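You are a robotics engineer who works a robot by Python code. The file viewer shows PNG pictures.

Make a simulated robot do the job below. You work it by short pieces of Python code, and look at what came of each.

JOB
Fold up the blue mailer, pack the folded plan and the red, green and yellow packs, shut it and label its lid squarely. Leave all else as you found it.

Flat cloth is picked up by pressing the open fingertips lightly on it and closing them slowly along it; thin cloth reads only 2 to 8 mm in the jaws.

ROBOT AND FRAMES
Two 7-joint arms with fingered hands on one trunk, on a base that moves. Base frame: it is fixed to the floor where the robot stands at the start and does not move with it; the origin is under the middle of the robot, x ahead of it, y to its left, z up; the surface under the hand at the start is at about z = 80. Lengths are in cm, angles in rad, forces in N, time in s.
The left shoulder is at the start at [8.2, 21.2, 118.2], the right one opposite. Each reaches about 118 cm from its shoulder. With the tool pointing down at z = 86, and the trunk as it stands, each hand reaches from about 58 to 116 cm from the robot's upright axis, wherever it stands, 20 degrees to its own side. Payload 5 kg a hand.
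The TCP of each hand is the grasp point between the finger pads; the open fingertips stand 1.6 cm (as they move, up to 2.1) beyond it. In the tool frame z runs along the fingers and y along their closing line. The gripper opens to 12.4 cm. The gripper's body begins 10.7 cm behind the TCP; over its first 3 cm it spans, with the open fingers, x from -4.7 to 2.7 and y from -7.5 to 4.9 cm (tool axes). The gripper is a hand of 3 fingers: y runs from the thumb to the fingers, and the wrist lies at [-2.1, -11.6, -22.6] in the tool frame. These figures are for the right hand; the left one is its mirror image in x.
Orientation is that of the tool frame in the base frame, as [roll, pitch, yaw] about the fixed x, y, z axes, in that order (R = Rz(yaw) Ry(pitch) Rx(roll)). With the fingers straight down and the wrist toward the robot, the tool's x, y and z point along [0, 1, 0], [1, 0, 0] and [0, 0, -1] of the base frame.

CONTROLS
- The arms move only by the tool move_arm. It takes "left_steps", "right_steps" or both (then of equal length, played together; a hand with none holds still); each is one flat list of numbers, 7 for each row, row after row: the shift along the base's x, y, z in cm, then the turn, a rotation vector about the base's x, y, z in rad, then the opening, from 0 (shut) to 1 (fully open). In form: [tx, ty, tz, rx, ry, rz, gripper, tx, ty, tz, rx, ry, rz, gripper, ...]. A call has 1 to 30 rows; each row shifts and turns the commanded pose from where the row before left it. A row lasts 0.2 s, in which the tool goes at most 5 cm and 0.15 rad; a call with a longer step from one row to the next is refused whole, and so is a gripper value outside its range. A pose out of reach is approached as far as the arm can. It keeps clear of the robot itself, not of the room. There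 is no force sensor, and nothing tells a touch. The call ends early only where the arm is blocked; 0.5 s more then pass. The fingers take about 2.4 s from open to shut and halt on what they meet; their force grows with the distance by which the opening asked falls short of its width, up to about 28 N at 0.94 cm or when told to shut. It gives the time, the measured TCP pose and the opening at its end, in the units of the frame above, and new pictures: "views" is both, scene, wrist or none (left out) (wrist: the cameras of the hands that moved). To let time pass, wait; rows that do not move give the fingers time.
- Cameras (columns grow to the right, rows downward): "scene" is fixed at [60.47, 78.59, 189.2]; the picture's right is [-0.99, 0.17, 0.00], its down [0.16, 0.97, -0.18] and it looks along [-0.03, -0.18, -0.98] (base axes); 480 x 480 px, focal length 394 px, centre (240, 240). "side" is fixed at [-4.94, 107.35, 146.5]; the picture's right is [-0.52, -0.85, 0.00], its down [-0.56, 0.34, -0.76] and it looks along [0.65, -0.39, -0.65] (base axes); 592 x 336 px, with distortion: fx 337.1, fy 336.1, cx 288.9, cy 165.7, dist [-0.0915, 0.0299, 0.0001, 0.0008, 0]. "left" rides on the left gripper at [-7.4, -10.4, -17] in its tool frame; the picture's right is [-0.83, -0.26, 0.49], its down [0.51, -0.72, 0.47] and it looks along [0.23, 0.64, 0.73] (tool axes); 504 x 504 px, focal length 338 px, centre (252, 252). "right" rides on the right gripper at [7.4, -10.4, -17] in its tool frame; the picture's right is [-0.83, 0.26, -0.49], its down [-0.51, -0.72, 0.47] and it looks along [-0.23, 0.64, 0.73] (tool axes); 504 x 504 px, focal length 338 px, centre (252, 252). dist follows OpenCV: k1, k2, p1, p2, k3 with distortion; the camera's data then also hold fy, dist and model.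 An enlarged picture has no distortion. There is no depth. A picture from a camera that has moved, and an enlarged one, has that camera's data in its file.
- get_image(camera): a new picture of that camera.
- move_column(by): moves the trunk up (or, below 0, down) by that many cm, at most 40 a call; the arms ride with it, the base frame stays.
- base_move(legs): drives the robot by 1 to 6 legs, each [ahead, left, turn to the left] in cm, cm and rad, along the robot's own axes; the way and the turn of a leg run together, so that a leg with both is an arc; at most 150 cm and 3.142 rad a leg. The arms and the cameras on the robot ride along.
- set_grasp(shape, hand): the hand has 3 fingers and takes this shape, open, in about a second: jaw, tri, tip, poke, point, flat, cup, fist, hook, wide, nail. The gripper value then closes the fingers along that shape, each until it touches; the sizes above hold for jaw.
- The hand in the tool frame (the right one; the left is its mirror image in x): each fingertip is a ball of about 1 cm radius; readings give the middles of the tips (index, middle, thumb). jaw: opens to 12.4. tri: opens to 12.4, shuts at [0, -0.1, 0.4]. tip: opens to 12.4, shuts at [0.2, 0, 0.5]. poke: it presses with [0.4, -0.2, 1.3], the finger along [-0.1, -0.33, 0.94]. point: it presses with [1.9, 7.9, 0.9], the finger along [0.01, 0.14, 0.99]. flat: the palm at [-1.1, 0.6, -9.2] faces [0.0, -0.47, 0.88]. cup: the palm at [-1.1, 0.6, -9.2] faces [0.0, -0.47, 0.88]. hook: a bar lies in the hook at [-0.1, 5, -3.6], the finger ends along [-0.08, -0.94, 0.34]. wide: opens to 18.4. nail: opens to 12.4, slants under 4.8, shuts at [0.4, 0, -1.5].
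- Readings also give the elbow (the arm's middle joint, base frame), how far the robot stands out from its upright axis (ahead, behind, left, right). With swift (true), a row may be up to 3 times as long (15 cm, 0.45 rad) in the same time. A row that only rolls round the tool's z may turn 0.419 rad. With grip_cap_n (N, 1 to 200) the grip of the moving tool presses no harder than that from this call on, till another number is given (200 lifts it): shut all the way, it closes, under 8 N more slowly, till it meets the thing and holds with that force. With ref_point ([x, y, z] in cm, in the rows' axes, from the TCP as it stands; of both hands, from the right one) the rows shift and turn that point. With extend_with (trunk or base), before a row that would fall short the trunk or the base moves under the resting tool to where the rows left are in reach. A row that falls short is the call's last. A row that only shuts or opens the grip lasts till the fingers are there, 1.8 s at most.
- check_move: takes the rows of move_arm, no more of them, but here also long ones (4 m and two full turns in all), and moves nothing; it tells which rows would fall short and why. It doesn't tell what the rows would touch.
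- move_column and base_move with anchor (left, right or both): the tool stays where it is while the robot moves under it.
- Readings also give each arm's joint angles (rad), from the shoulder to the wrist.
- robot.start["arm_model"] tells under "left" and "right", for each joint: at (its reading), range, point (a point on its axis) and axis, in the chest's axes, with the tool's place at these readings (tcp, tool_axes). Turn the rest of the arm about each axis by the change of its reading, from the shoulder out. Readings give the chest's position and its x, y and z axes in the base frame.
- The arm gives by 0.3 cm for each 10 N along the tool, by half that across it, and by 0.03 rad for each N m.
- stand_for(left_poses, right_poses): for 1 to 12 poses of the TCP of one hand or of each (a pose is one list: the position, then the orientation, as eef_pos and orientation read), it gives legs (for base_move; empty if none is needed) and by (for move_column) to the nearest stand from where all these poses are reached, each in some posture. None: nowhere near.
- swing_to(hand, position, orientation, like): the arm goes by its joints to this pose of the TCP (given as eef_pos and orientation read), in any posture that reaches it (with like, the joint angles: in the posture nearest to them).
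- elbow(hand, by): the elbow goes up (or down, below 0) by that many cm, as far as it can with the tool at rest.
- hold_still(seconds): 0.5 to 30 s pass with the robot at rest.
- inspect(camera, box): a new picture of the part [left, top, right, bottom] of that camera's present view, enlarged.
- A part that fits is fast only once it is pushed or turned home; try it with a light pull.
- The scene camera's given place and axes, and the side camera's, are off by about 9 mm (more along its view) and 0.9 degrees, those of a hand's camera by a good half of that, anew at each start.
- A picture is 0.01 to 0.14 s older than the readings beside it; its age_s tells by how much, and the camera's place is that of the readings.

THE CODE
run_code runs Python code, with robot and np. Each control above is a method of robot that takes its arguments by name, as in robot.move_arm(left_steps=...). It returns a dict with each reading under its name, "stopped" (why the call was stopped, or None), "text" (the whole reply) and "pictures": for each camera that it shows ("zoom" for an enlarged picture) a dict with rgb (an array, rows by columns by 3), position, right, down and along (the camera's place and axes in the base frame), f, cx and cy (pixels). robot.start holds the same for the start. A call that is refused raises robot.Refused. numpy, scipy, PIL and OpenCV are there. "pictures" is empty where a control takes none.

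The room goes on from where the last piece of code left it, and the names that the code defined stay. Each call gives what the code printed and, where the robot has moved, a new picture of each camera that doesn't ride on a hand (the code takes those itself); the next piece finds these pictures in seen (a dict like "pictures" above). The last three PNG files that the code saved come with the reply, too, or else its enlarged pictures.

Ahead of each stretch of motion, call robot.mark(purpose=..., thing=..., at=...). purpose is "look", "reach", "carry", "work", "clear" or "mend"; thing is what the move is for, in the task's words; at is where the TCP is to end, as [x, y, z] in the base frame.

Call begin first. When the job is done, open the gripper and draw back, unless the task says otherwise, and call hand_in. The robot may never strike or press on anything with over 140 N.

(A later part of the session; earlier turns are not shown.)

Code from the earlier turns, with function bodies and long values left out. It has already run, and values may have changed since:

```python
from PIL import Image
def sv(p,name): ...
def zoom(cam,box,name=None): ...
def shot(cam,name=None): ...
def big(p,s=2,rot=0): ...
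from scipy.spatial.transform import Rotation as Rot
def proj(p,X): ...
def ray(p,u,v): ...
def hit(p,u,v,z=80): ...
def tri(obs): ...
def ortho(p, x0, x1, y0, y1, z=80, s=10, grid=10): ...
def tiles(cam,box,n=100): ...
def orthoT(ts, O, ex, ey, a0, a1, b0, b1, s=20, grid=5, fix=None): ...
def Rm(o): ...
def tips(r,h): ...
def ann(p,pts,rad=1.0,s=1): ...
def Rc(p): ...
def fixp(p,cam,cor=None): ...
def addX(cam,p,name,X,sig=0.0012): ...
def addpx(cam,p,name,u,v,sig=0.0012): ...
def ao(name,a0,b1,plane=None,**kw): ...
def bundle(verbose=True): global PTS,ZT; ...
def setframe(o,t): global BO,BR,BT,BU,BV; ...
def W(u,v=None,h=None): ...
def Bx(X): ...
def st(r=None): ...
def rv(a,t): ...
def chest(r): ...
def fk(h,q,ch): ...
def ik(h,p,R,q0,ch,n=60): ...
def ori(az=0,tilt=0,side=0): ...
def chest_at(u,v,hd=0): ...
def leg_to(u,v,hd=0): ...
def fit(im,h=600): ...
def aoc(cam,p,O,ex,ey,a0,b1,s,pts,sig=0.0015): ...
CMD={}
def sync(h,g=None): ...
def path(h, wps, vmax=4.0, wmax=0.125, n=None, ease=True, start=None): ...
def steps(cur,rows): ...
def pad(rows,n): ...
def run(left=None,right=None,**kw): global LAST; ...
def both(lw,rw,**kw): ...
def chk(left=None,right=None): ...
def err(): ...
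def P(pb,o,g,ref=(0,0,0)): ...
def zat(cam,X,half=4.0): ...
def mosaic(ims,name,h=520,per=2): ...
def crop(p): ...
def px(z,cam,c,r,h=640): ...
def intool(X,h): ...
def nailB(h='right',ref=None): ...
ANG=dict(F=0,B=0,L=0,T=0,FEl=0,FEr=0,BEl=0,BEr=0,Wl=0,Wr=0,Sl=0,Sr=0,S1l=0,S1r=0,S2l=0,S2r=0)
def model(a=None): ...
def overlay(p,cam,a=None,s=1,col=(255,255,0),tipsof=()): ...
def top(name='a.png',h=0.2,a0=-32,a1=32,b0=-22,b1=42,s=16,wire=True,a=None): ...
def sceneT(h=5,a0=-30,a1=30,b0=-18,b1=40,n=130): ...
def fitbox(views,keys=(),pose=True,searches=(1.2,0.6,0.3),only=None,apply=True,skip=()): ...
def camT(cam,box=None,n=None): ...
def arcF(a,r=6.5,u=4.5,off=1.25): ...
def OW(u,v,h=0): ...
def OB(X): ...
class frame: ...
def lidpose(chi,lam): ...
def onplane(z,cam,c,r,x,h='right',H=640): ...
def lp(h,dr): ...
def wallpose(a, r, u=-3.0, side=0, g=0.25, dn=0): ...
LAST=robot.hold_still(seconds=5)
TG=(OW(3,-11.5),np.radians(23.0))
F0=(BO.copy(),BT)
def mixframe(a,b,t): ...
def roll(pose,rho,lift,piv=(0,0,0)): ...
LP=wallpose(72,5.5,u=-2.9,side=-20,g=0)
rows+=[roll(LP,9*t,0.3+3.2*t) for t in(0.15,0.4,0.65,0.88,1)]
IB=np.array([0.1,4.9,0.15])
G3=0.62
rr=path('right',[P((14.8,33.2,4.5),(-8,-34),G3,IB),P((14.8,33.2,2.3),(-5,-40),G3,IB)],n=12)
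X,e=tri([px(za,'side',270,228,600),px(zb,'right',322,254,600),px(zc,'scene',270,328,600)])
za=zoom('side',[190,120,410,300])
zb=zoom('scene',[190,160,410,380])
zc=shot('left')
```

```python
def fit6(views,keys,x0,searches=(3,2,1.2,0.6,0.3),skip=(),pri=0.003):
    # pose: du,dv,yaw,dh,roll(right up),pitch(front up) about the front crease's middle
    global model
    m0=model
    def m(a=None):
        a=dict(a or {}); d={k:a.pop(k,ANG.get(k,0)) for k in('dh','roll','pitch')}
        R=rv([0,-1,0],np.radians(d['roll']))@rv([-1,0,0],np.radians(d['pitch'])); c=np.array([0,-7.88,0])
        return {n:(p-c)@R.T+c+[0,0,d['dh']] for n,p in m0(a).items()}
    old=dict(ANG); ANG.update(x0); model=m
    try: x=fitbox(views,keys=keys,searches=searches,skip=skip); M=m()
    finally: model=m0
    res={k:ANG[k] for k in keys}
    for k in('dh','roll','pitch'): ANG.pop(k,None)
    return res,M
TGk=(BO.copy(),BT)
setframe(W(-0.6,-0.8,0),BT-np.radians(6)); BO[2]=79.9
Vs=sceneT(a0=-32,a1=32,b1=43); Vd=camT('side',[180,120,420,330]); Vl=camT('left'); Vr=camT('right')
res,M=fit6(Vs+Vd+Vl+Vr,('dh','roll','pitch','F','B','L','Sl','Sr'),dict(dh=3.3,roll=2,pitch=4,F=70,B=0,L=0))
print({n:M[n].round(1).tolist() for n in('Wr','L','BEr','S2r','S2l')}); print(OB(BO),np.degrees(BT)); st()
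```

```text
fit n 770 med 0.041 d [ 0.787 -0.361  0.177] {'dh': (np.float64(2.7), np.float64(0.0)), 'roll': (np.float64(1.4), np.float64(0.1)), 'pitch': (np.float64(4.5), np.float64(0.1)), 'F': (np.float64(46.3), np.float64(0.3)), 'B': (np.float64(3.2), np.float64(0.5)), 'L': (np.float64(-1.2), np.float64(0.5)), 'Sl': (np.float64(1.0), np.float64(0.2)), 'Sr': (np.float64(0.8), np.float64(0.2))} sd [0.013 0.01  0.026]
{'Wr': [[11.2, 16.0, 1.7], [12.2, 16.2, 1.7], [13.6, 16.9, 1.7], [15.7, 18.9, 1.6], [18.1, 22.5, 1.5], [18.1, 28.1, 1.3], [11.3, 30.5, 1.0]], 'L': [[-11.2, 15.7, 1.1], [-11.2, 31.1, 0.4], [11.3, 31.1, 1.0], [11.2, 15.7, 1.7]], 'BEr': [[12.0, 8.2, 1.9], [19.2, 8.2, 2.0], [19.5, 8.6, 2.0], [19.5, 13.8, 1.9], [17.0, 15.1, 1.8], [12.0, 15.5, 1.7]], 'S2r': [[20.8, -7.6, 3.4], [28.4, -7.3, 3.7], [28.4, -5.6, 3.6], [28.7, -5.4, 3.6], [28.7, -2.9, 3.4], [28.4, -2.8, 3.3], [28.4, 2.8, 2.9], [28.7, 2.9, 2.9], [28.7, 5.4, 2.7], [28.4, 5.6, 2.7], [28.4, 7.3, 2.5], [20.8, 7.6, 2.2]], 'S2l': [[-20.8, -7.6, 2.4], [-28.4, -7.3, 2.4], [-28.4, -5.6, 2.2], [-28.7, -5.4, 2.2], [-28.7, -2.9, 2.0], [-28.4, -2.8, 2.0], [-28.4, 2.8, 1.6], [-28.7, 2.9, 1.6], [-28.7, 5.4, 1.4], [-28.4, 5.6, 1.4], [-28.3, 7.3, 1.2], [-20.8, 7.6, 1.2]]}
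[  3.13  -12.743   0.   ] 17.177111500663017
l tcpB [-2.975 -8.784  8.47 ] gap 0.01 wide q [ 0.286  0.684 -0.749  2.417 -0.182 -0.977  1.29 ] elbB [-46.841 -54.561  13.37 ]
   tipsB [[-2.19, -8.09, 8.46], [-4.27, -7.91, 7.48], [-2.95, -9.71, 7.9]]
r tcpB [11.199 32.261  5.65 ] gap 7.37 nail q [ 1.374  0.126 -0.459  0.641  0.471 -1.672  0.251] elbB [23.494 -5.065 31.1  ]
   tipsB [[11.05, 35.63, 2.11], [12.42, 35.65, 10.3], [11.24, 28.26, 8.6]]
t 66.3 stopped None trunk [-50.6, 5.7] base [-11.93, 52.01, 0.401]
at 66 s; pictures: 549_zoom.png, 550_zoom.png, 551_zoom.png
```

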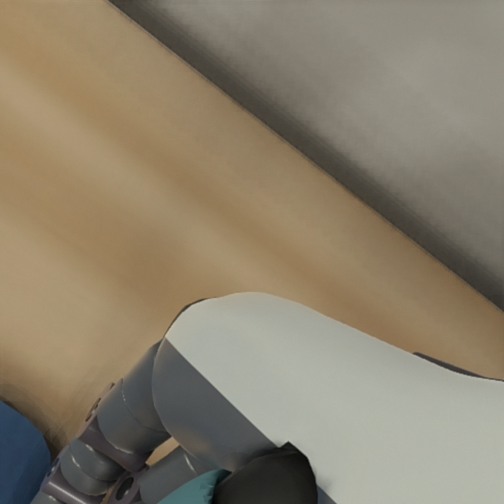

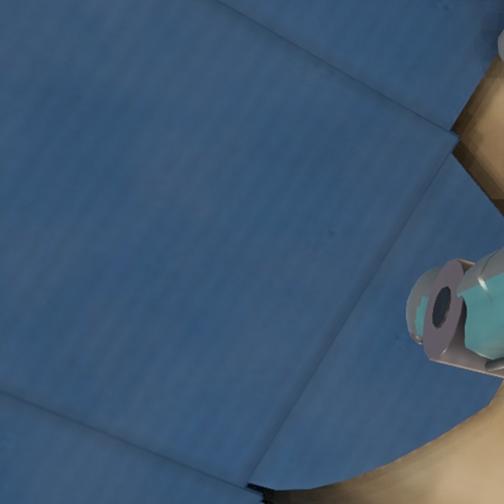

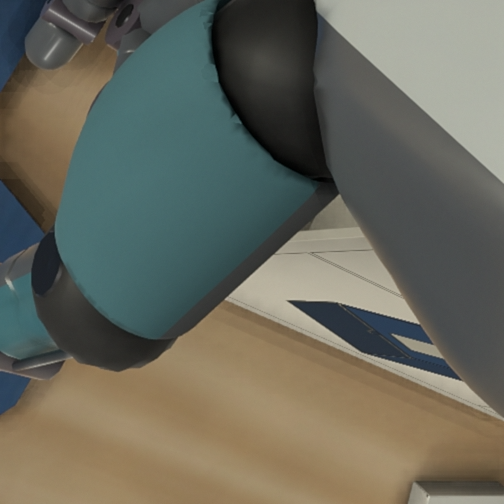

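```python
c=CMD['left']; Rz=rv([0,0,1],np.radians(9)); Rr=BR@rv([0,-1,0],np.radians(5))@rv([-1,0,0],np.radians(8))@BR.T
e=(c[0]+W(-1,0.5,9)-W(0,0,0),Rz@Rr@c[1],0)
rows=path('left',[e],vmax=1.5); chk(left=rows)
run(left=rows)
setframe(W(-1,0.5,0),BT+np.radians(7)); BO[2]=79.9
Vs=sceneT(h=14,a0=-32,a1=32,b1=43); Vd=camT('side',[180,100,420,330]); Vl=camT('left'); Vr=camT('right')
res,M=fit6(Vs+Vd+Vl+Vr,('dh','roll','pitch','F','B','L'),dict(dh=11.7,roll=4,pitch=15,F=62,B=2,L=0,Sl=0,Sr=0))
print({n:M[n].round(1).tolist() for n in('Wr','L')}); print(OB(BO),np.degrees(BT)); st()
mosaic([zoom('side',[150,90,400,290])['rgb'],shot('right')['rgb']],'a.png',640)
```

```text
left hand would fall short: row 6, 7, 8 (row 6: joint 4 at its end (1 is at the shoulder); short by 1.4 cm and 0.035 rad; the last pose is in reach with the trunk moved by 5.0 cm; with extend_with the robot looks for a place from which the rows are in reach)
left fingertips at the last pose, as now bent (base frame): [[31.7, 72.3, 97.3], [30.9, 74.1, 96.0], [29.9, 72.2, 96.8]]
fit n 820 med 0.041 d [ 0.385 -0.438 -3.206] {'dh': (np.float64(8.6), np.float64(0.0)), 'roll': (np.float64(7.0), np.float64(0.0)), 'pitch': (np.float64(11.5), np.float64(0.1)), 'F': (np.float64(60.0), np.float64(0.2)), 'B': (np.float64(3.4), np.float64(0.4)), 'L': (np.float64(0.5), np.float64(0.4))} sd [0.015 0.009 0.024]
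{'Wr': [[11.7, 15.7, 5.8], [12.6, 15.8, 5.9], [14.0, 16.5, 5.9], [16.1, 18.5, 5.9], [18.6, 22.1, 5.7], [18.7, 27.6, 5.0], [11.9, 30.0, 3.8]], 'L': [[-10.6, 15.3, 3.1], [-10.4, 30.7, 1.0], [11.9, 30.7, 3.7], [11.6, 15.3, 5.8]]}
[  2.582 -12.567   0.   ] 20.970840438021334
l tcpB [-3.529 -8.158 13.74 ] gap 0.01 wide q [ 0.353  0.639 -0.696  2.51  -0.056 -1.203  1.323] elbB [-48.094 -48.962  12.1  ]
   tipsB [[-2.68, -7.45, 13.88], [-4.89, -7.47, 12.53], [-3.44, -9.13, 13.26]]
r tcpB [13.883 31.293  5.63 ] gap 7.59 nail q [ 1.374  0.126 -0.459  0.641  0.471 -1.672  0.251] elbB [23.663 -6.758 31.1  ]
   tipsB [[13.97, 34.66, 2.09], [15.32, 34.6, 10.28], [13.66, 27.3, 8.59]]
t 67.8 stopped None trunk [-50.6, 5.7] base [-11.93, 52.01, 0.401]
at 68 s; pictures: scene, side, a.png
```

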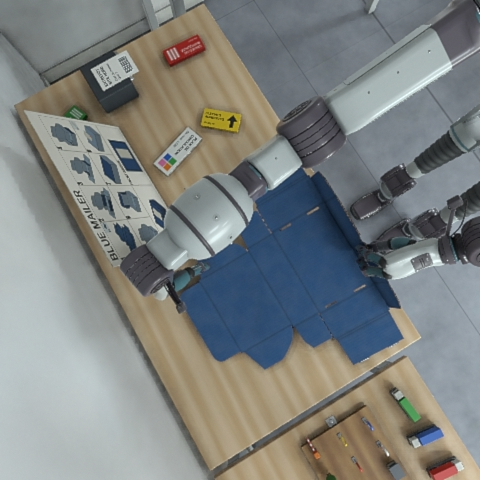

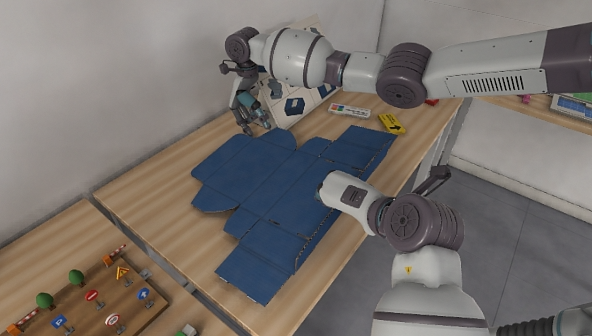

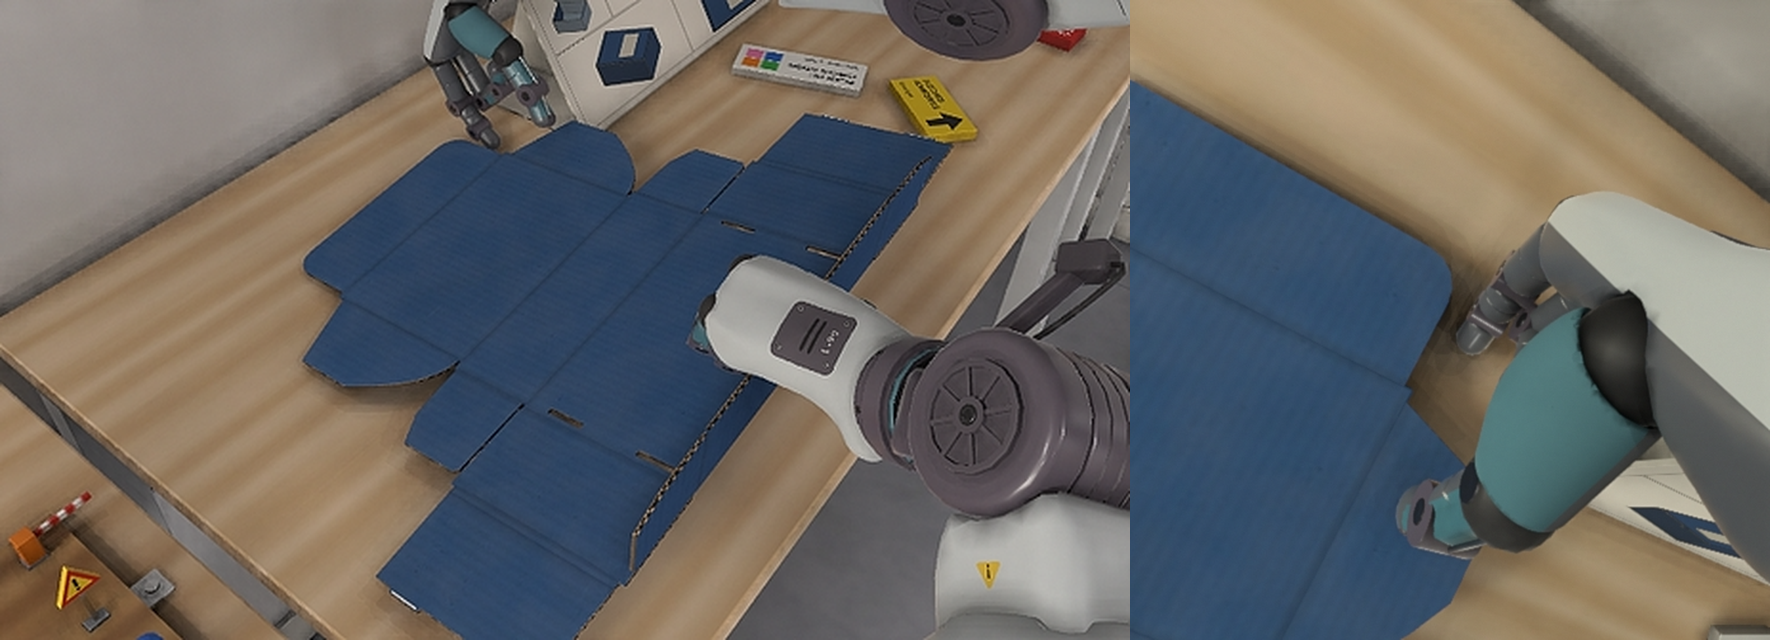

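```python
print(LAST['text'][:300]); err()
def run(left=None,right=None,**kw):
    global LAST
    d={h:r for h,r in(('left',left),('right',right)) if r}
    n=max(len(r) for r in d.values()); d={h:pad(r,n) for h,r in d.items()}
    k=int(np.ceil(n/30)); m=int(np.ceil(n/k))
    for i in range(0,n,m):
        a={h+'_steps':steps(CMD[h],r[i:i+m]) for h,r in d.items()}
        LAST=robot.move_arm(**a,**kw)
        for h,r in d.items(): CMD[h]=r[i:i+m][-1]
        first=LAST['text'].split('time_s')[0].strip()
        if LAST['stopped'] or first or 'short' in LAST['text']:
            print('STOPPED',LAST['stopped'],first,[l for l in LAST['text'].split('\n') if 'short' in l])
            for h in d: sync(h)
            return False
    return True
print(LAST['text'][-400:])
```

```text
time_s: 67.8
left_eef_pos: [30.85, 72.31, 93.64]
left_orientation: [2.892, 0.551, 1.997]
left_finger_gap: 0.01
left_shape: wide
left_fingertips: [[-0.83, 0.55, 0.5], [1.75, 0.66, 0.52], [0.23, -1.05, 0.17]]
left_joint angles: [0.353, 0.639, -0.696, 2.51, -0.056, -1.203, 1.323]
left_elbow: [-23.2, 99
l meas-cmd B [ 0.426 -0.104 -3.572] rot [ 2.798  1.495 -3.261]
r meas-cmd B [-0.009  0.162  0.065] rot [-0.081  0.062 -0.055]
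.374, 0.126, -0.459, 0.641, 0.471, -1.672, 0.251]
right_elbow: [41.89, 47.42, 111.0]
left joints allow a turn about the tool's z of: [5.76, 0.0]
trunk travel left (down, up): [-50.6, 5.7]
robot x, y, heading: [-11.93, 52.01, 0.401]
stands out: [97.1, 26.0, 57.1, 33.8]
chest position: [-9.59, 53.36, 132.69]
chest axes: [[0.8722, 0.3712, -0.3186], [-0.3916, 0.9201, 0.0001], [0.2932, 0.1247, 0.9479]]
at 68 s; pictures: none, as the robot has not moved
```

```python
print(LAST['text'][300:-400])
def chk(left=None,right=None,quiet=False):
    d={h:r for h,r in(('left',left),('right',right)) if r}
    n=max(len(r) for r in d.values()); k=int(np.ceil(n/30))
    a={h+'_steps':steps(CMD[h],pad(r,n)[::-1][::k][::-1]) for h,r in d.items()}
    t=robot.check_move(**a)['text']; t='\n'.join(l for l in t.split('\n') if 'fingertips at' not in l)
    ok=t.startswith('every row is in reach')
    if not(ok and quiet and len(t)<25): print('CHECK:',t)
    return ok
run0=run
def run(left=None,right=None,force=False,**kw):
    if not chk(left,right,True) and not force: raise RuntimeError('not in reach; nothing moved')
    ok=run0(left,right,**kw)
    for h,r in(('left',left),('right',right)):
        if r and np.linalg.norm(np.array(LAST[h+'_eef_pos'])-CMD[h][0])>1.2: print('FAR FROM AIM',h,(np.array(LAST[h+'_eef_pos'])-CMD[h][0])@BR); ok=False
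    return ok
sync('left')
IB=np.array([0.1,4.88,0.5]); RW1=ori(0,-42)
robot.mark(purpose='reach',thing='lid of the mailer, from below',at=W(14.3,24,5).tolist())
run(right=path('right',[P((14.4,31.5,1.6),RW1,G3,IB),P((14.4,26.6,1.5),RW1,G3,IB)],vmax=2.0)); st(); err()
X=W(14.4,28,3)
mosaic([crop(zat('side',X,8))['rgb'],zat('right',X,6)['rgb'],zat('left',X,8)['rgb']],'a.png',600,3)
```

```text
.32, 92.0]
left hand out of reach, approached as far as the arm can: row 5 (row 5: joint 4 at its end (1 is at the shoulder); short by 0.3 cm and 0.0 rad)
right_eef_pos: [73.92, 70.17, 85.53]
right_orientation: [-2.442, -0.001, 1.884]
right_finger_gap: 7.59
right_shape: nail
right_fingertips: [[0.09, 4.86, 0.54], [-1.26, -0.41, -5.73], [0.02, -4.96, 0.31]]
right_joint angles: [1
l tcpB [-3.424 -8.22  13.84 ] gap 0.01 wide q [ 0.36   0.646 -0.703  2.512 -0.052 -1.208  1.332] elbB [-48.602 -48.499  12.69 ]
   tipsB [[-2.57, -7.51, 13.98], [-4.78, -7.53, 12.63], [-3.34, -9.19, 13.36]]
r tcpB [14.503 23.688  5.12 ] gap 7.72 nail q [ 1.189  0.248 -0.515  1.051  0.578 -1.843  0.346] elbB [ 29.437 -12.034  24.13 ]
   tipsB [[14.59, 27.08, 1.42], [15.76, 27.19, 9.68], [14.48, 19.77, 8.18]]
t 69.3 stopped None trunk [-50.6, 5.7] base [-11.93, 52.01, 0.401]
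l meas-cmd B [ 0.105 -0.062  0.1  ] rot [-0.097 -0.006 -0.117]
r meas-cmd B [ 0.003  0.38  -0.017] rot [ 0.369 -0.057 -0.046]
at 69 s; pictures: scene, side, a.png
```

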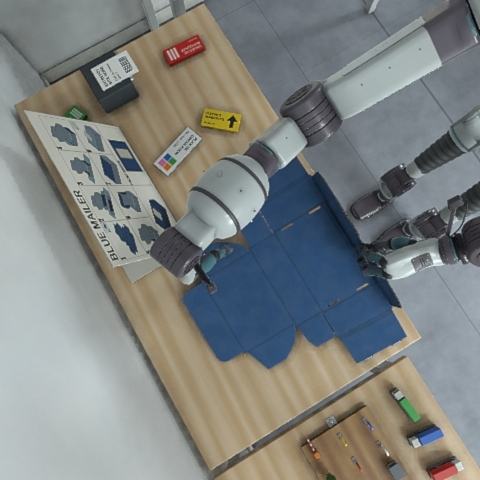

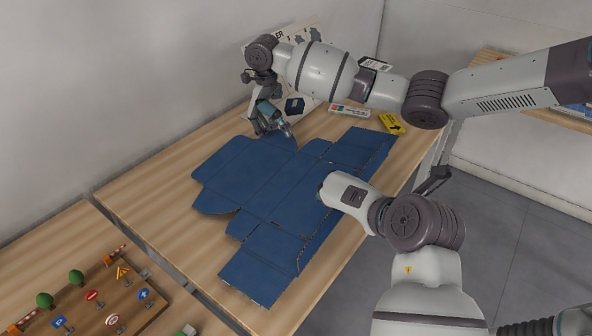

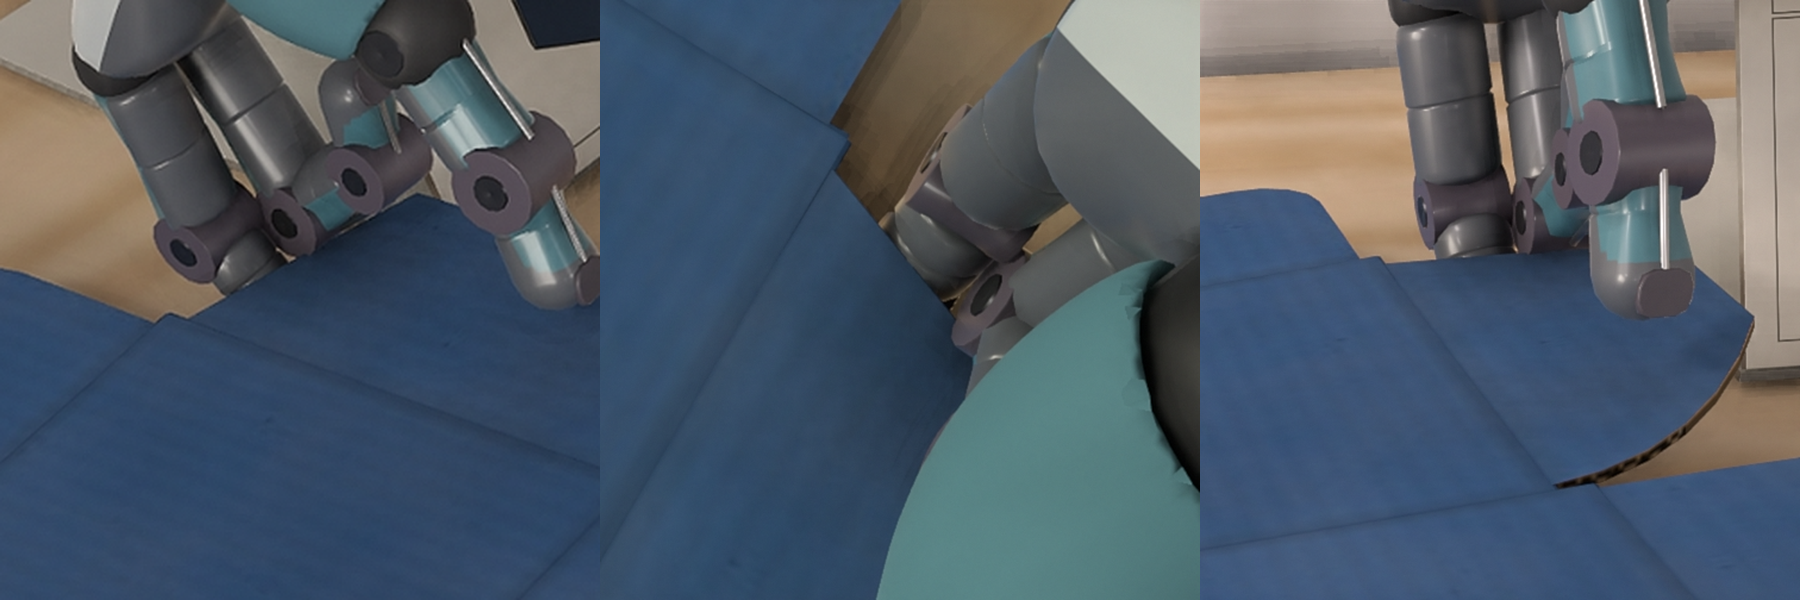

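```python
def wp2(a,dh=0,g=0,r=5.45,u=-3.0,yaw=4,rl=2):
    p=wallpose(a,r,u=u,side=-20,g=g); R=rv([0,0,1],np.radians(yaw))@BR@rv([0,-1,0],np.radians(rl))@BR.T@p[1]
    return (p[0]+[0,0,dh],R,g)
setframe(W(0.2,-0.2,0),BT+np.radians(0.7)); BO[2]=79.9
rows=path('left',[wp2(82,3),wp2(90,0.1),wp2(100,-0.15),wp2(108,-0.2)],vmax=2,wmax=0.08)
robot.mark(purpose='carry',thing='blue mailer: set it down',at=rows[-1][0].tolist())
run(left=rows); st(); err()
ANG.update(F=104,B=8,L=4,Sl=0,Sr=0)
Vs=sceneT(h=10,a0=-32,a1=32,b1=43); Vd=camT('side',[180,100,420,330]); Vl=camT('left'); Vr=camT('right')
fitbox(Vs+Vd+Vl+Vr,keys=('F','B','L','Wr'),searches=(2,1.2,0.6,0.3)); print(OB(BO),np.degrees(BT))
mosaic([overlay(zoom('side',[150,90,400,290]),'side',s=2),overlay(shot('right'),'right',s=2)],'a.png',640)
```

```text
l tcpB [-3.084 -6.26   5.22 ] gap 0.01 wide q [ 0.604  0.548 -0.707  2.227  0.525 -1.538  1.166] elbB [-45.605 -37.527  12.54 ]
   tipsB [[-2.16, -5.73, 4.9], [-4.49, -6.08, 3.97], [-2.8, -7.43, 5.32]]
r tcpB [14.549 23.653  4.94 ] gap 7.32 nail q [ 1.189  0.246 -0.515  1.047  0.578 -1.845  0.344] elbB [ 29.091 -12.19   24.13 ]
   tipsB [[14.56, 27.0, 1.45], [15.85, 27.17, 9.47], [14.48, 19.76, 8.03]]
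t 71.6 stopped None trunk [-50.6, 5.7] base [-11.93, 52.01, 0.399]
l meas-cmd B [-0.084 -0.064  0.137] rot [ 0.027  0.296 -0.157]
r meas-cmd B [-0.037  0.322 -0.197] rot [-0.032 -0.057  0.011]
fit n 662 med 0.081 d [-0.032 -0.725 -0.694] {'F': (np.float64(78.6), np.float64(0.7)), 'B': (np.float64(13.8), np.float64(0.3)), 'L': (np.float64(-4.9), np.float64(0.4)), 'Wr': (np.float64(-0.1), np.float64(0.9))} sd [0.016 0.008 0.027]
[  2.715 -13.5     0.   ] 20.976746461168855
at 72 s; pictures: scene, side, a.png
```

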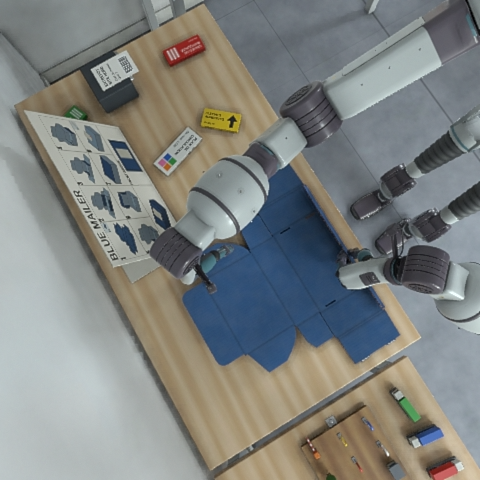

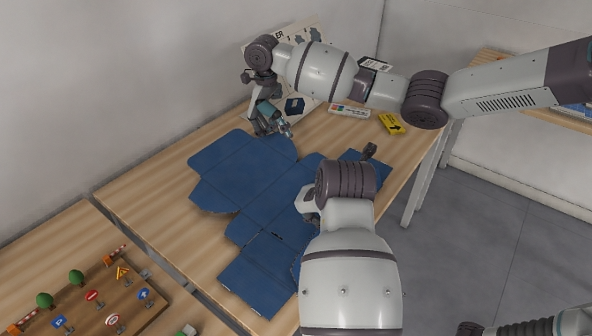

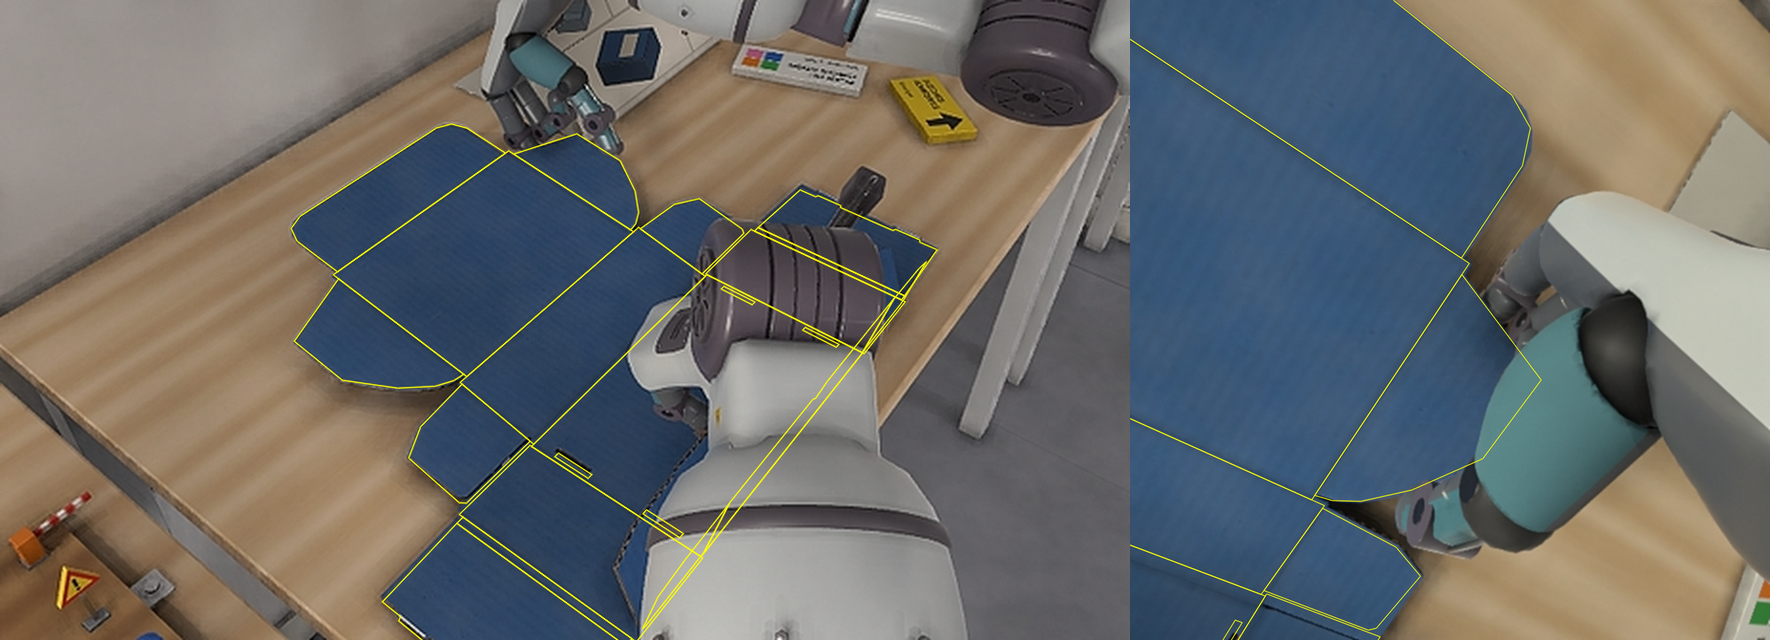

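```python
ANG['F']=105
res,M=fit6(Vs+Vd+Vl+Vr,('dh','roll','pitch','B','L','Wr'),dict(dh=0,roll=0,pitch=0,B=10,L=0),searches=(1.2,0.6,0.3),skip=('F','FEl','FEr'))
print({n:M[n].round(1).tolist() for n in('Wr','base')}); print(OB(BO),np.degrees(BT)); st()
mosaic([overlay(shot('left'),'left',s=2),top(None,a0=-32,a1=32,b0=-18,b1=42)],'a.png',800)
```

```text
fit n 567 med 0.05 d [-0.003 -0.033 -0.007] {'dh': (np.float64(0.1), np.float64(0.0)), 'roll': (np.float64(-0.0), np.float64(0.0)), 'pitch': (np.float64(-2.5), np.float64(0.2)), 'B': (np.float64(4.4), np.float64(0.6)), 'L': (np.float64(2.1), np.float64(0.5)), 'Wr': (np.float64(2.3), np.float64(1.2))} sd [0.012 0.008 0.024]
{'Wr': [[11.2, 16.0, 1.9], [12.2, 16.1, 2.0], [13.6, 16.8, 2.1], [15.7, 18.8, 2.5], [18.1, 22.3, 3.2], [18.1, 27.8, 4.1], [11.2, 30.3, 4.2]], 'base': [[-12.3, -7.9, 0.2], [12.3, -7.9, 0.2], [12.3, 7.9, 0.9], [-12.3, 7.9, 0.9]]}
[  2.711 -13.533   0.   ] 20.96983405707278
l tcpB [-2.981 -5.538  5.22 ] gap 0.01 wide q [ 0.604  0.548 -0.707  2.227  0.525 -1.538  1.166] elbB [-45.117 -37.324  12.54 ]
   tipsB [[-2.06, -5.0, 4.9], [-4.38, -5.38, 3.97], [-2.68, -6.71, 5.32]]
r tcpB [14.284 24.588  4.94 ] gap 7.32 nail q [ 1.189  0.246 -0.515  1.047  0.578 -1.845  0.344] elbB [ 29.264 -11.074  24.13 ]
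   tipsB [[14.26, 27.93, 1.45], [15.54, 28.12, 9.47], [14.26, 20.7, 8.03]]
t 71.6 stopped None trunk [-50.6, 5.7] base [-11.93, 52.01, 0.399]
at 72 s; pictures: a.png
```

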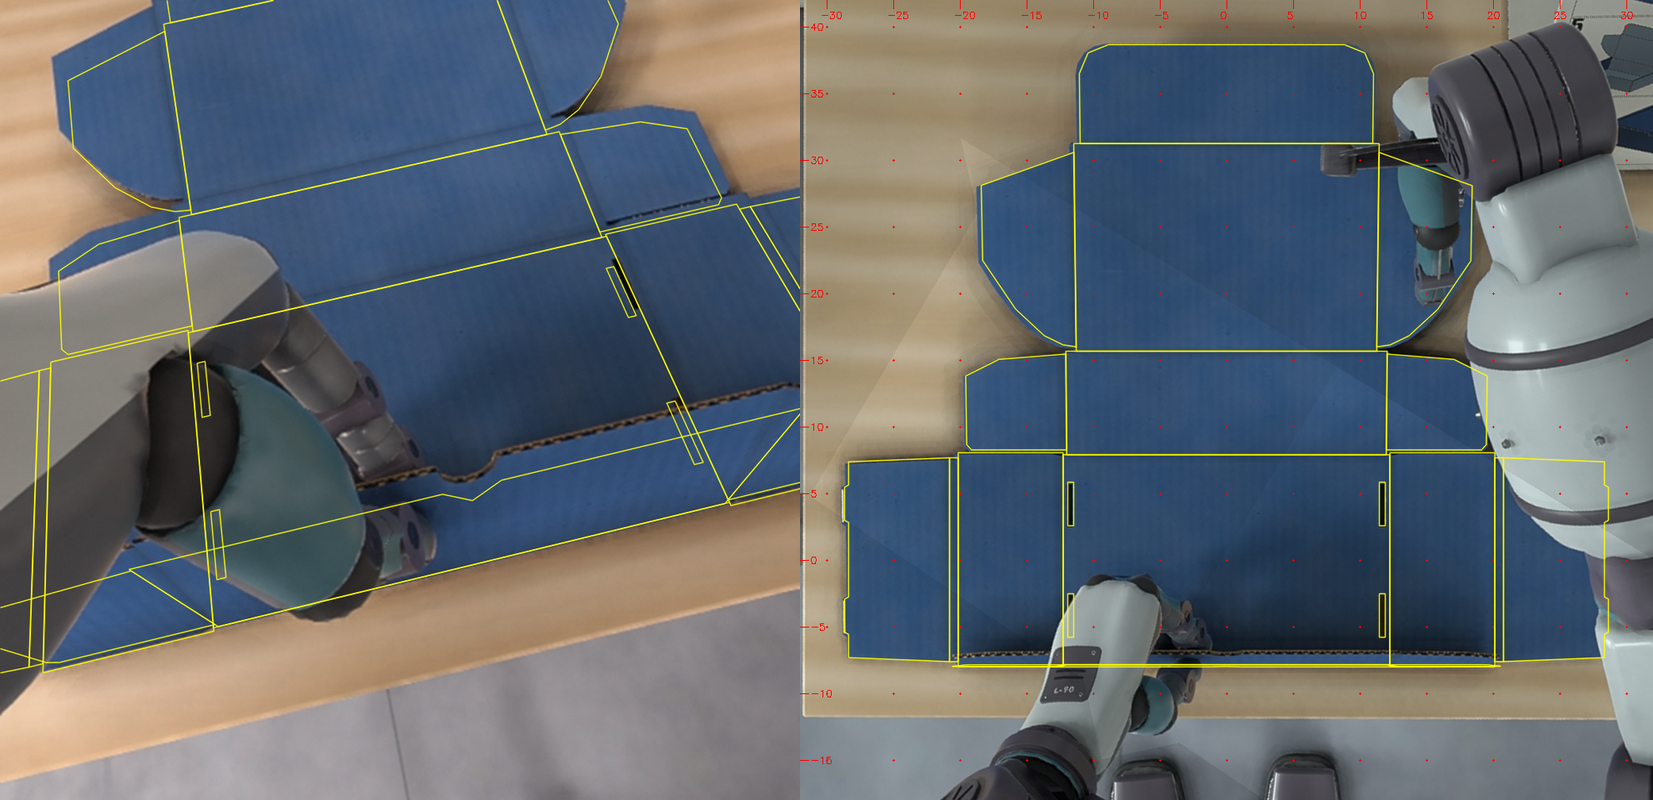

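```python
def span(hand,F_,T_,gmax=18.4,lean=0,az=0):
    # pose from the fingers' ball line middle F_ and thumb ball T_ (box frame); lean turns about the line through them
    F_=np.array(F_,float); T_=np.array(T_,float); D=np.linalg.norm(F_-T_); gap=max(0,D-2.05)
    zt=np.interp(gap,[0,12.4,14.4,16.4,18.4],[0.42,0.35,-0.1,-0.8,-1.85])
    y=(F_-T_)/D; dn=np.array([0,0,-1.]); z=dn-(dn@y)*y; z/=np.linalg.norm(z); x=np.cross(y,z)
    R=np.stack([x,y,z],1)@rv([0,1,0],np.radians(lean))
    return (W((F_+T_)/2-R@[0,-0.05,zt]),BR@R,min(1,gap/gmax))
def thF(a,r=6.0,u=-1.5,off=1.35): return arcF(a,r,u,off)
FL_=(-1.5,2.9,1.6)
c=CMD['left']
w=[(c[0],c[1],0.2),span('left',(-2.2,-1,4.2),thF(84,u=-2.2),lean=-17),span('left',FL_,thF(88),lean=-15)]
rows=path('left',w,vmax=1.3,n=9)
rows+=[span('left',FL_,thF(a),lean=-15) for a in (97,106,115,124,132,140,146,151)]
print([round(r[2],2) for r in rows])
robot.mark(purpose='work',thing='front wall of the mailer',at=rows[-1][0].tolist())
run(left=rows); st(); err()
ANG.update(F=150)
Vs=sceneT(h=10,a0=-32,a1=32,b1=43); Vd=camT('side',[180,100,420,330]); Vr=camT('right')
fitbox(Vs+Vd+Vr,keys=('B','L','Wr'),skip=('F','FEl','FEr'))
mosaic([overlay(shot('left'),'left',s=2),top(None,a0=-24,a1=24,b0=-14,b1=20)],'a.png',640)
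```

```text
[0.23, 0.28, 0.34, 0.39, 0.44, 0.49, 0.53, 0.58, 0.6, np.float64(0.56), np.float64(0.51), np.float64(0.46), np.float64(0.41), np.float64(0.36), np.float64(0.31), np.float64(0.28), np.float64(0.25)]
l tcpB [-1.719 -0.067  3.46 ] gap 4.47 wide q [ 0.773  0.457 -0.771  2.009  0.616 -1.634  1.021] elbB [-40.986 -29.676  13.72 ]
   tipsB [[-0.78, 2.86, 2.02], [-3.12, 2.69, 1.38], [-1.69, -3.86, 4.58]]
r tcpB [14.333 24.548  4.99 ] gap 7.6 nail q [ 1.189  0.246 -0.515  1.045  0.576 -1.843  0.346] elbB [ 29.406 -11.29   24.26 ]
   tipsB [[14.39, 27.74, 1.46], [15.6, 28.06, 9.53], [14.3, 20.65, 8.07]]
t 75.5 stopped None trunk [-50.6, 5.7] base [-11.92, 52.01, 0.399]
l meas-cmd B [-0.117 -0.067  0.234] rot [-0.338  0.201 -0.414]
r meas-cmd B [ 0.008  0.281 -0.147] rot [ 0.14  -0.057 -0.161]
fit n 459 med 0.058 d [-0.635  1.068 -1.829] {'B': (np.float64(8.4), np.float64(0.4)), 'L': (np.float64(4.2), np.float64(0.6)), 'Wr': (np.float64(12.2), np.float64(2.7))} sd [0.013 0.009 0.025]
at 75 s; pictures: scene, side, a.png
```

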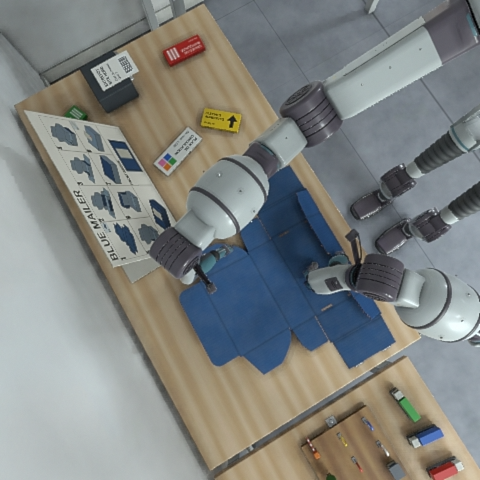

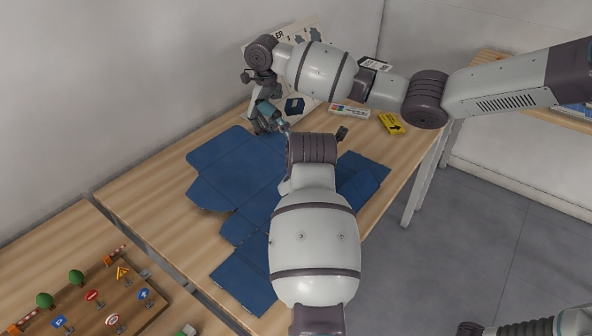

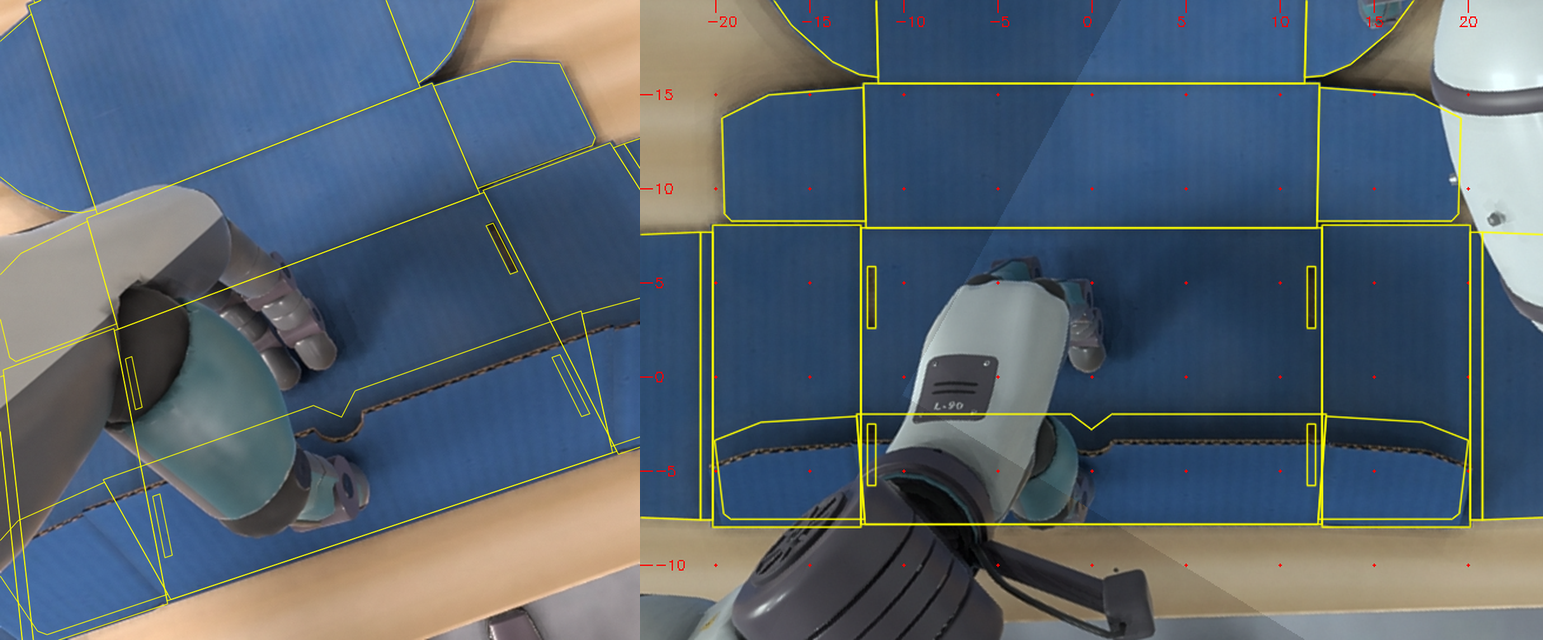

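```python
c=CMD['left']; T=Bx(tips(LAST,'left')); print(T)
Fm=np.array([-1.1,1.75,1.6])
rows=[span('left',Fm,(-0.95,-4.9+0.35*t,4.45-1.2*t),lean=-15,) for t in(0.35,0.7,1)]
Rz=rv([0,0,1],np.radians(1.8)); rows=[(p,Rz@R,g) for p,R,g in rows]
print([ (Bx(r[0]),round(r[2],2)) for r in rows],Bx(c[0]),c[2])
run(left=rows); st(); err()
Vs=sceneT(h=10,a0=-32,a1=32,b1=43); Vd=camT('side',[180,100,420,330]); Vr=camT('right')
fitbox(Vs+Vd+Vr,keys=('B','L','Wr'),skip=('F','FEl','FEr')); ANG['F']=135
mosaic([overlay(shot('left'),'left',s=2),top(None,a0=-24,a1=24,b0=-14,b1=20)],'a.png',640)
```

```text
[[-0.198  1.783  2.018]
 [-2.532  1.547  1.377]
 [-0.901 -4.961  4.582]]
[(array([-1.131, -1.337,  3.153]), np.float64(0.27)), (array([-1.131, -1.293,  2.953]), np.float64(0.25)), (array([-1.131, -1.258,  2.781]), np.float64(0.24))] [-0.932 -1.099  3.226] 0.2530910660241303
l tcpB [-1.137 -1.276  3.38 ] gap 4.88 wide q [ 0.723  0.489 -0.789  2.084  0.473 -1.548  1.052] elbB [-41.2   -34.909  13.19 ]
   tipsB [[-0.41, 1.53, 2.41], [-2.69, 1.53, 1.76], [-0.81, -4.84, 4.15]]
r tcpB [14.29  23.929  5.28 ] gap 7.6 nail q [ 1.19   0.246 -0.515  1.044  0.578 -1.843  0.344] elbB [ 30.18  -11.172  24.34 ]
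   tipsB [[14.24, 27.12, 1.75], [15.44, 27.48, 9.82], [14.38, 20.03, 8.36]]
t 76.5 stopped None trunk [-50.6, 5.7] base [-11.93, 52.01, 0.401]
l meas-cmd B [-0.006 -0.019  0.599] rot [-0.235  0.149 -0.334]
r meas-cmd B [0.078 0.265 0.143] rot [ 0.142 -0.053 -0.161]
fit n 471 med 0.062 d [-0.012 -0.076  0.024] {'B': (np.float64(8.8), np.float64(0.3)), 'L': (np.float64(4.3), np.float64(0.5)), 'Wr': (np.float64(5.5), np.float64(1.6))} sd [0.013 0.009 0.027]
at 77 s; pictures: scene, side, a.png
```

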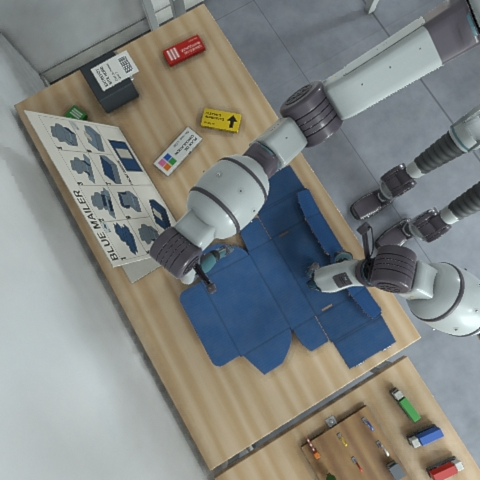

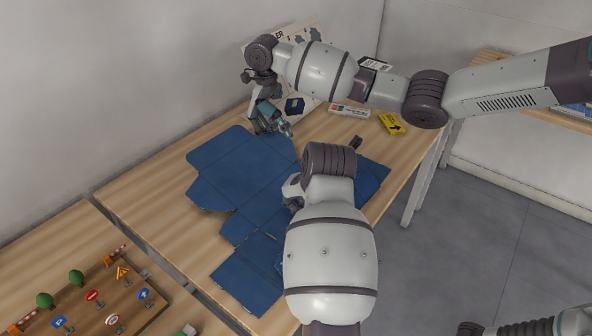

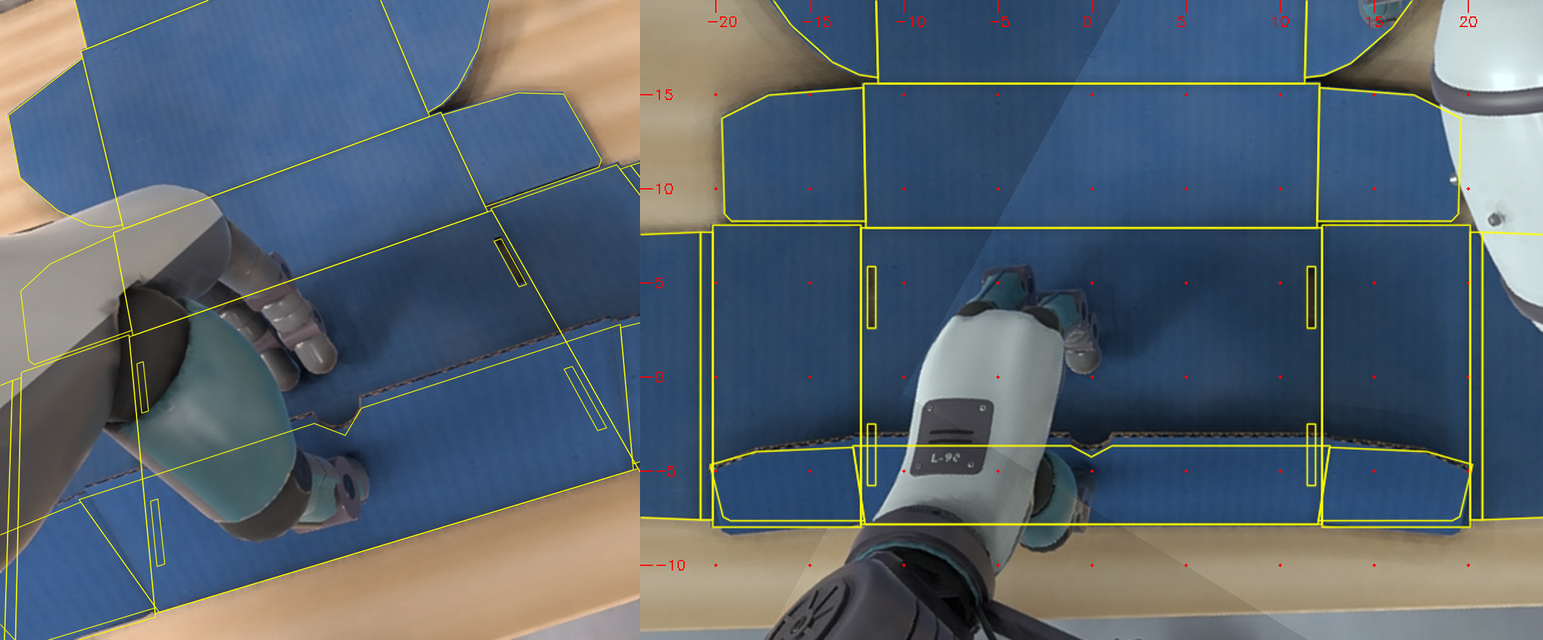

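```python
Fm=np.array([-1.1,1.75,1.55])
def spanL(T_,Fm,lean=-15):
    p,R,g=span('left',Fm,T_,lean=lean); return (p,R,g)
rows=[spanL((-1.0,-4.95,4.7),Fm)]+[spanL(thF(a,r=5.3,u=-1.1),Fm) for a in(122,110,98,86,74,62,55)]
rows[-1]=spanL((-1.1,-12.3,3.6),(-1.1,1.75,1.3)); rows[-2]=spanL((-1.1,-11.7,4.0),(-1.1,1.75,1.4))
run(left=rows); st(); err()
Vs=sceneT(h=10,a0=-32,a1=32,b1=43); Vd=camT('side',[180,100,420,330]); Vr=camT('right')
fitbox(Vs+Vd+Vr,keys=('B','L','Wr'),skip=('F','FEl','FEr')); ANG['F']=65
fitbox(Vs,keys=('F',),pose=False,only=('F','FEl','FEr'),searches=(1.0,0.6,0.3))
mosaic([overlay(shot('left'),'left',s=2),top(None,a0=-24,a1=24,b0=-16,b1=20)],'a.png',640)
```

```text
Traceback (most recent call last):
  File "code59", line 7, in <module>
    run(left=rows); st(); err()
    ~~~^^^^^^^^^^^
  File "code54", line 14, in run
    ok=run0(left,right,**kw)
  File "code53", line 10, in run
    LAST=robot.move_arm(**a,**kw)
Refused: row 1 steps farther than a row can; nothing moved
at 77 s; pictures: scene, side
```

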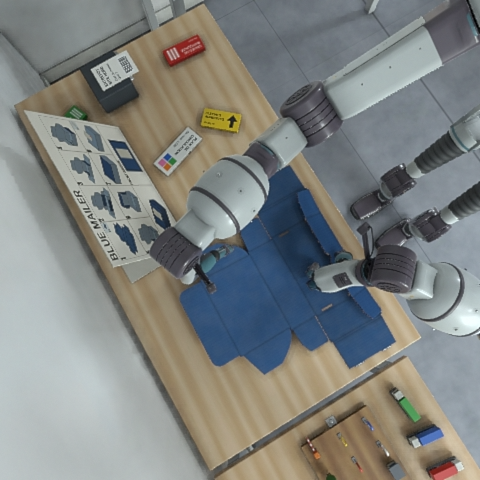

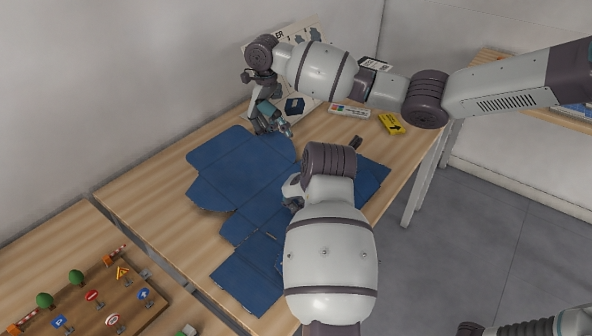

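```python
def dense(h,rows,start=None):
    out=[]; cur=start or CMD[h]
    for r in rows:
        n=int(max(np.linalg.norm(r[0]-cur[0])/4.9,Rot.from_matrix(r[1]@cur[1].T).magnitude()/0.147))+1
        out+=path(h,[r],n=n,ease=False,start=cur); cur=r
    return out
run(left=dense('left',rows)); st(); err()
Vs=sceneT(h=10,a0=-32,a1=32,b1=43); Vd=camT('side',[180,100,420,330]); Vr=camT('right')
fitbox(Vs+Vd+Vr,keys=('B','L','Wr'),skip=('F','FEl','FEr')); ANG['F']=65
fitbox(Vs,keys=('F',),pose=False,only=('F','FEl','FEr'),searches=(1.0,0.6,0.3))
mosaic([overlay(shot('left'),'left',s=2),top(None,a0=-24,a1=24,b0=-16,b1=20)],'a.png',640)
```

```text
l tcpB [-1.136 -5.219  3.23 ] gap 10.09 wide q [ 0.644  0.553 -0.829  2.208  0.358 -1.475  1.058] elbB [-43.222 -38.434  12.78 ]
   tipsB [[-0.09, 0.67, 2.05], [-2.52, 0.6, 1.63], [-1.1, -11.29, 3.82]]
r tcpB [14.125 23.979  5.17 ] gap 7.51 nail q [ 1.189  0.246 -0.515  1.045  0.578 -1.845  0.344] elbB [ 30.235 -11.061  24.33 ]
   tipsB [[14.06, 27.16, 1.64], [15.27, 27.54, 9.71], [14.23, 20.08, 8.25]]
t 79.4 stopped None trunk [-50.6, 5.7] base [-11.93, 52.01, 0.401]
l meas-cmd B [ 0.055 -0.048  0.453] rot [ 0.608  0.443 -0.04 ]
r meas-cmd B [-0.109  0.245  0.033] rot [0.083 0.003 0.011]
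fit n 462 med 0.052 d [-0.415 -0.161 -0.621] {'B': (np.float64(9.1), np.float64(0.3)), 'L': (np.float64(3.2), np.float64(0.4)), 'Wr': (np.float64(5.2), np.float64(1.4))} sd [0.013 0.01  0.026]
fit n 47 med 0.056 d [-0. -0.  0.] {'F': (np.float64(82.6), np.float64(0.2))} sd [0.001 0.001 0.001]
at 80 s; pictures: scene, side, a.png
```

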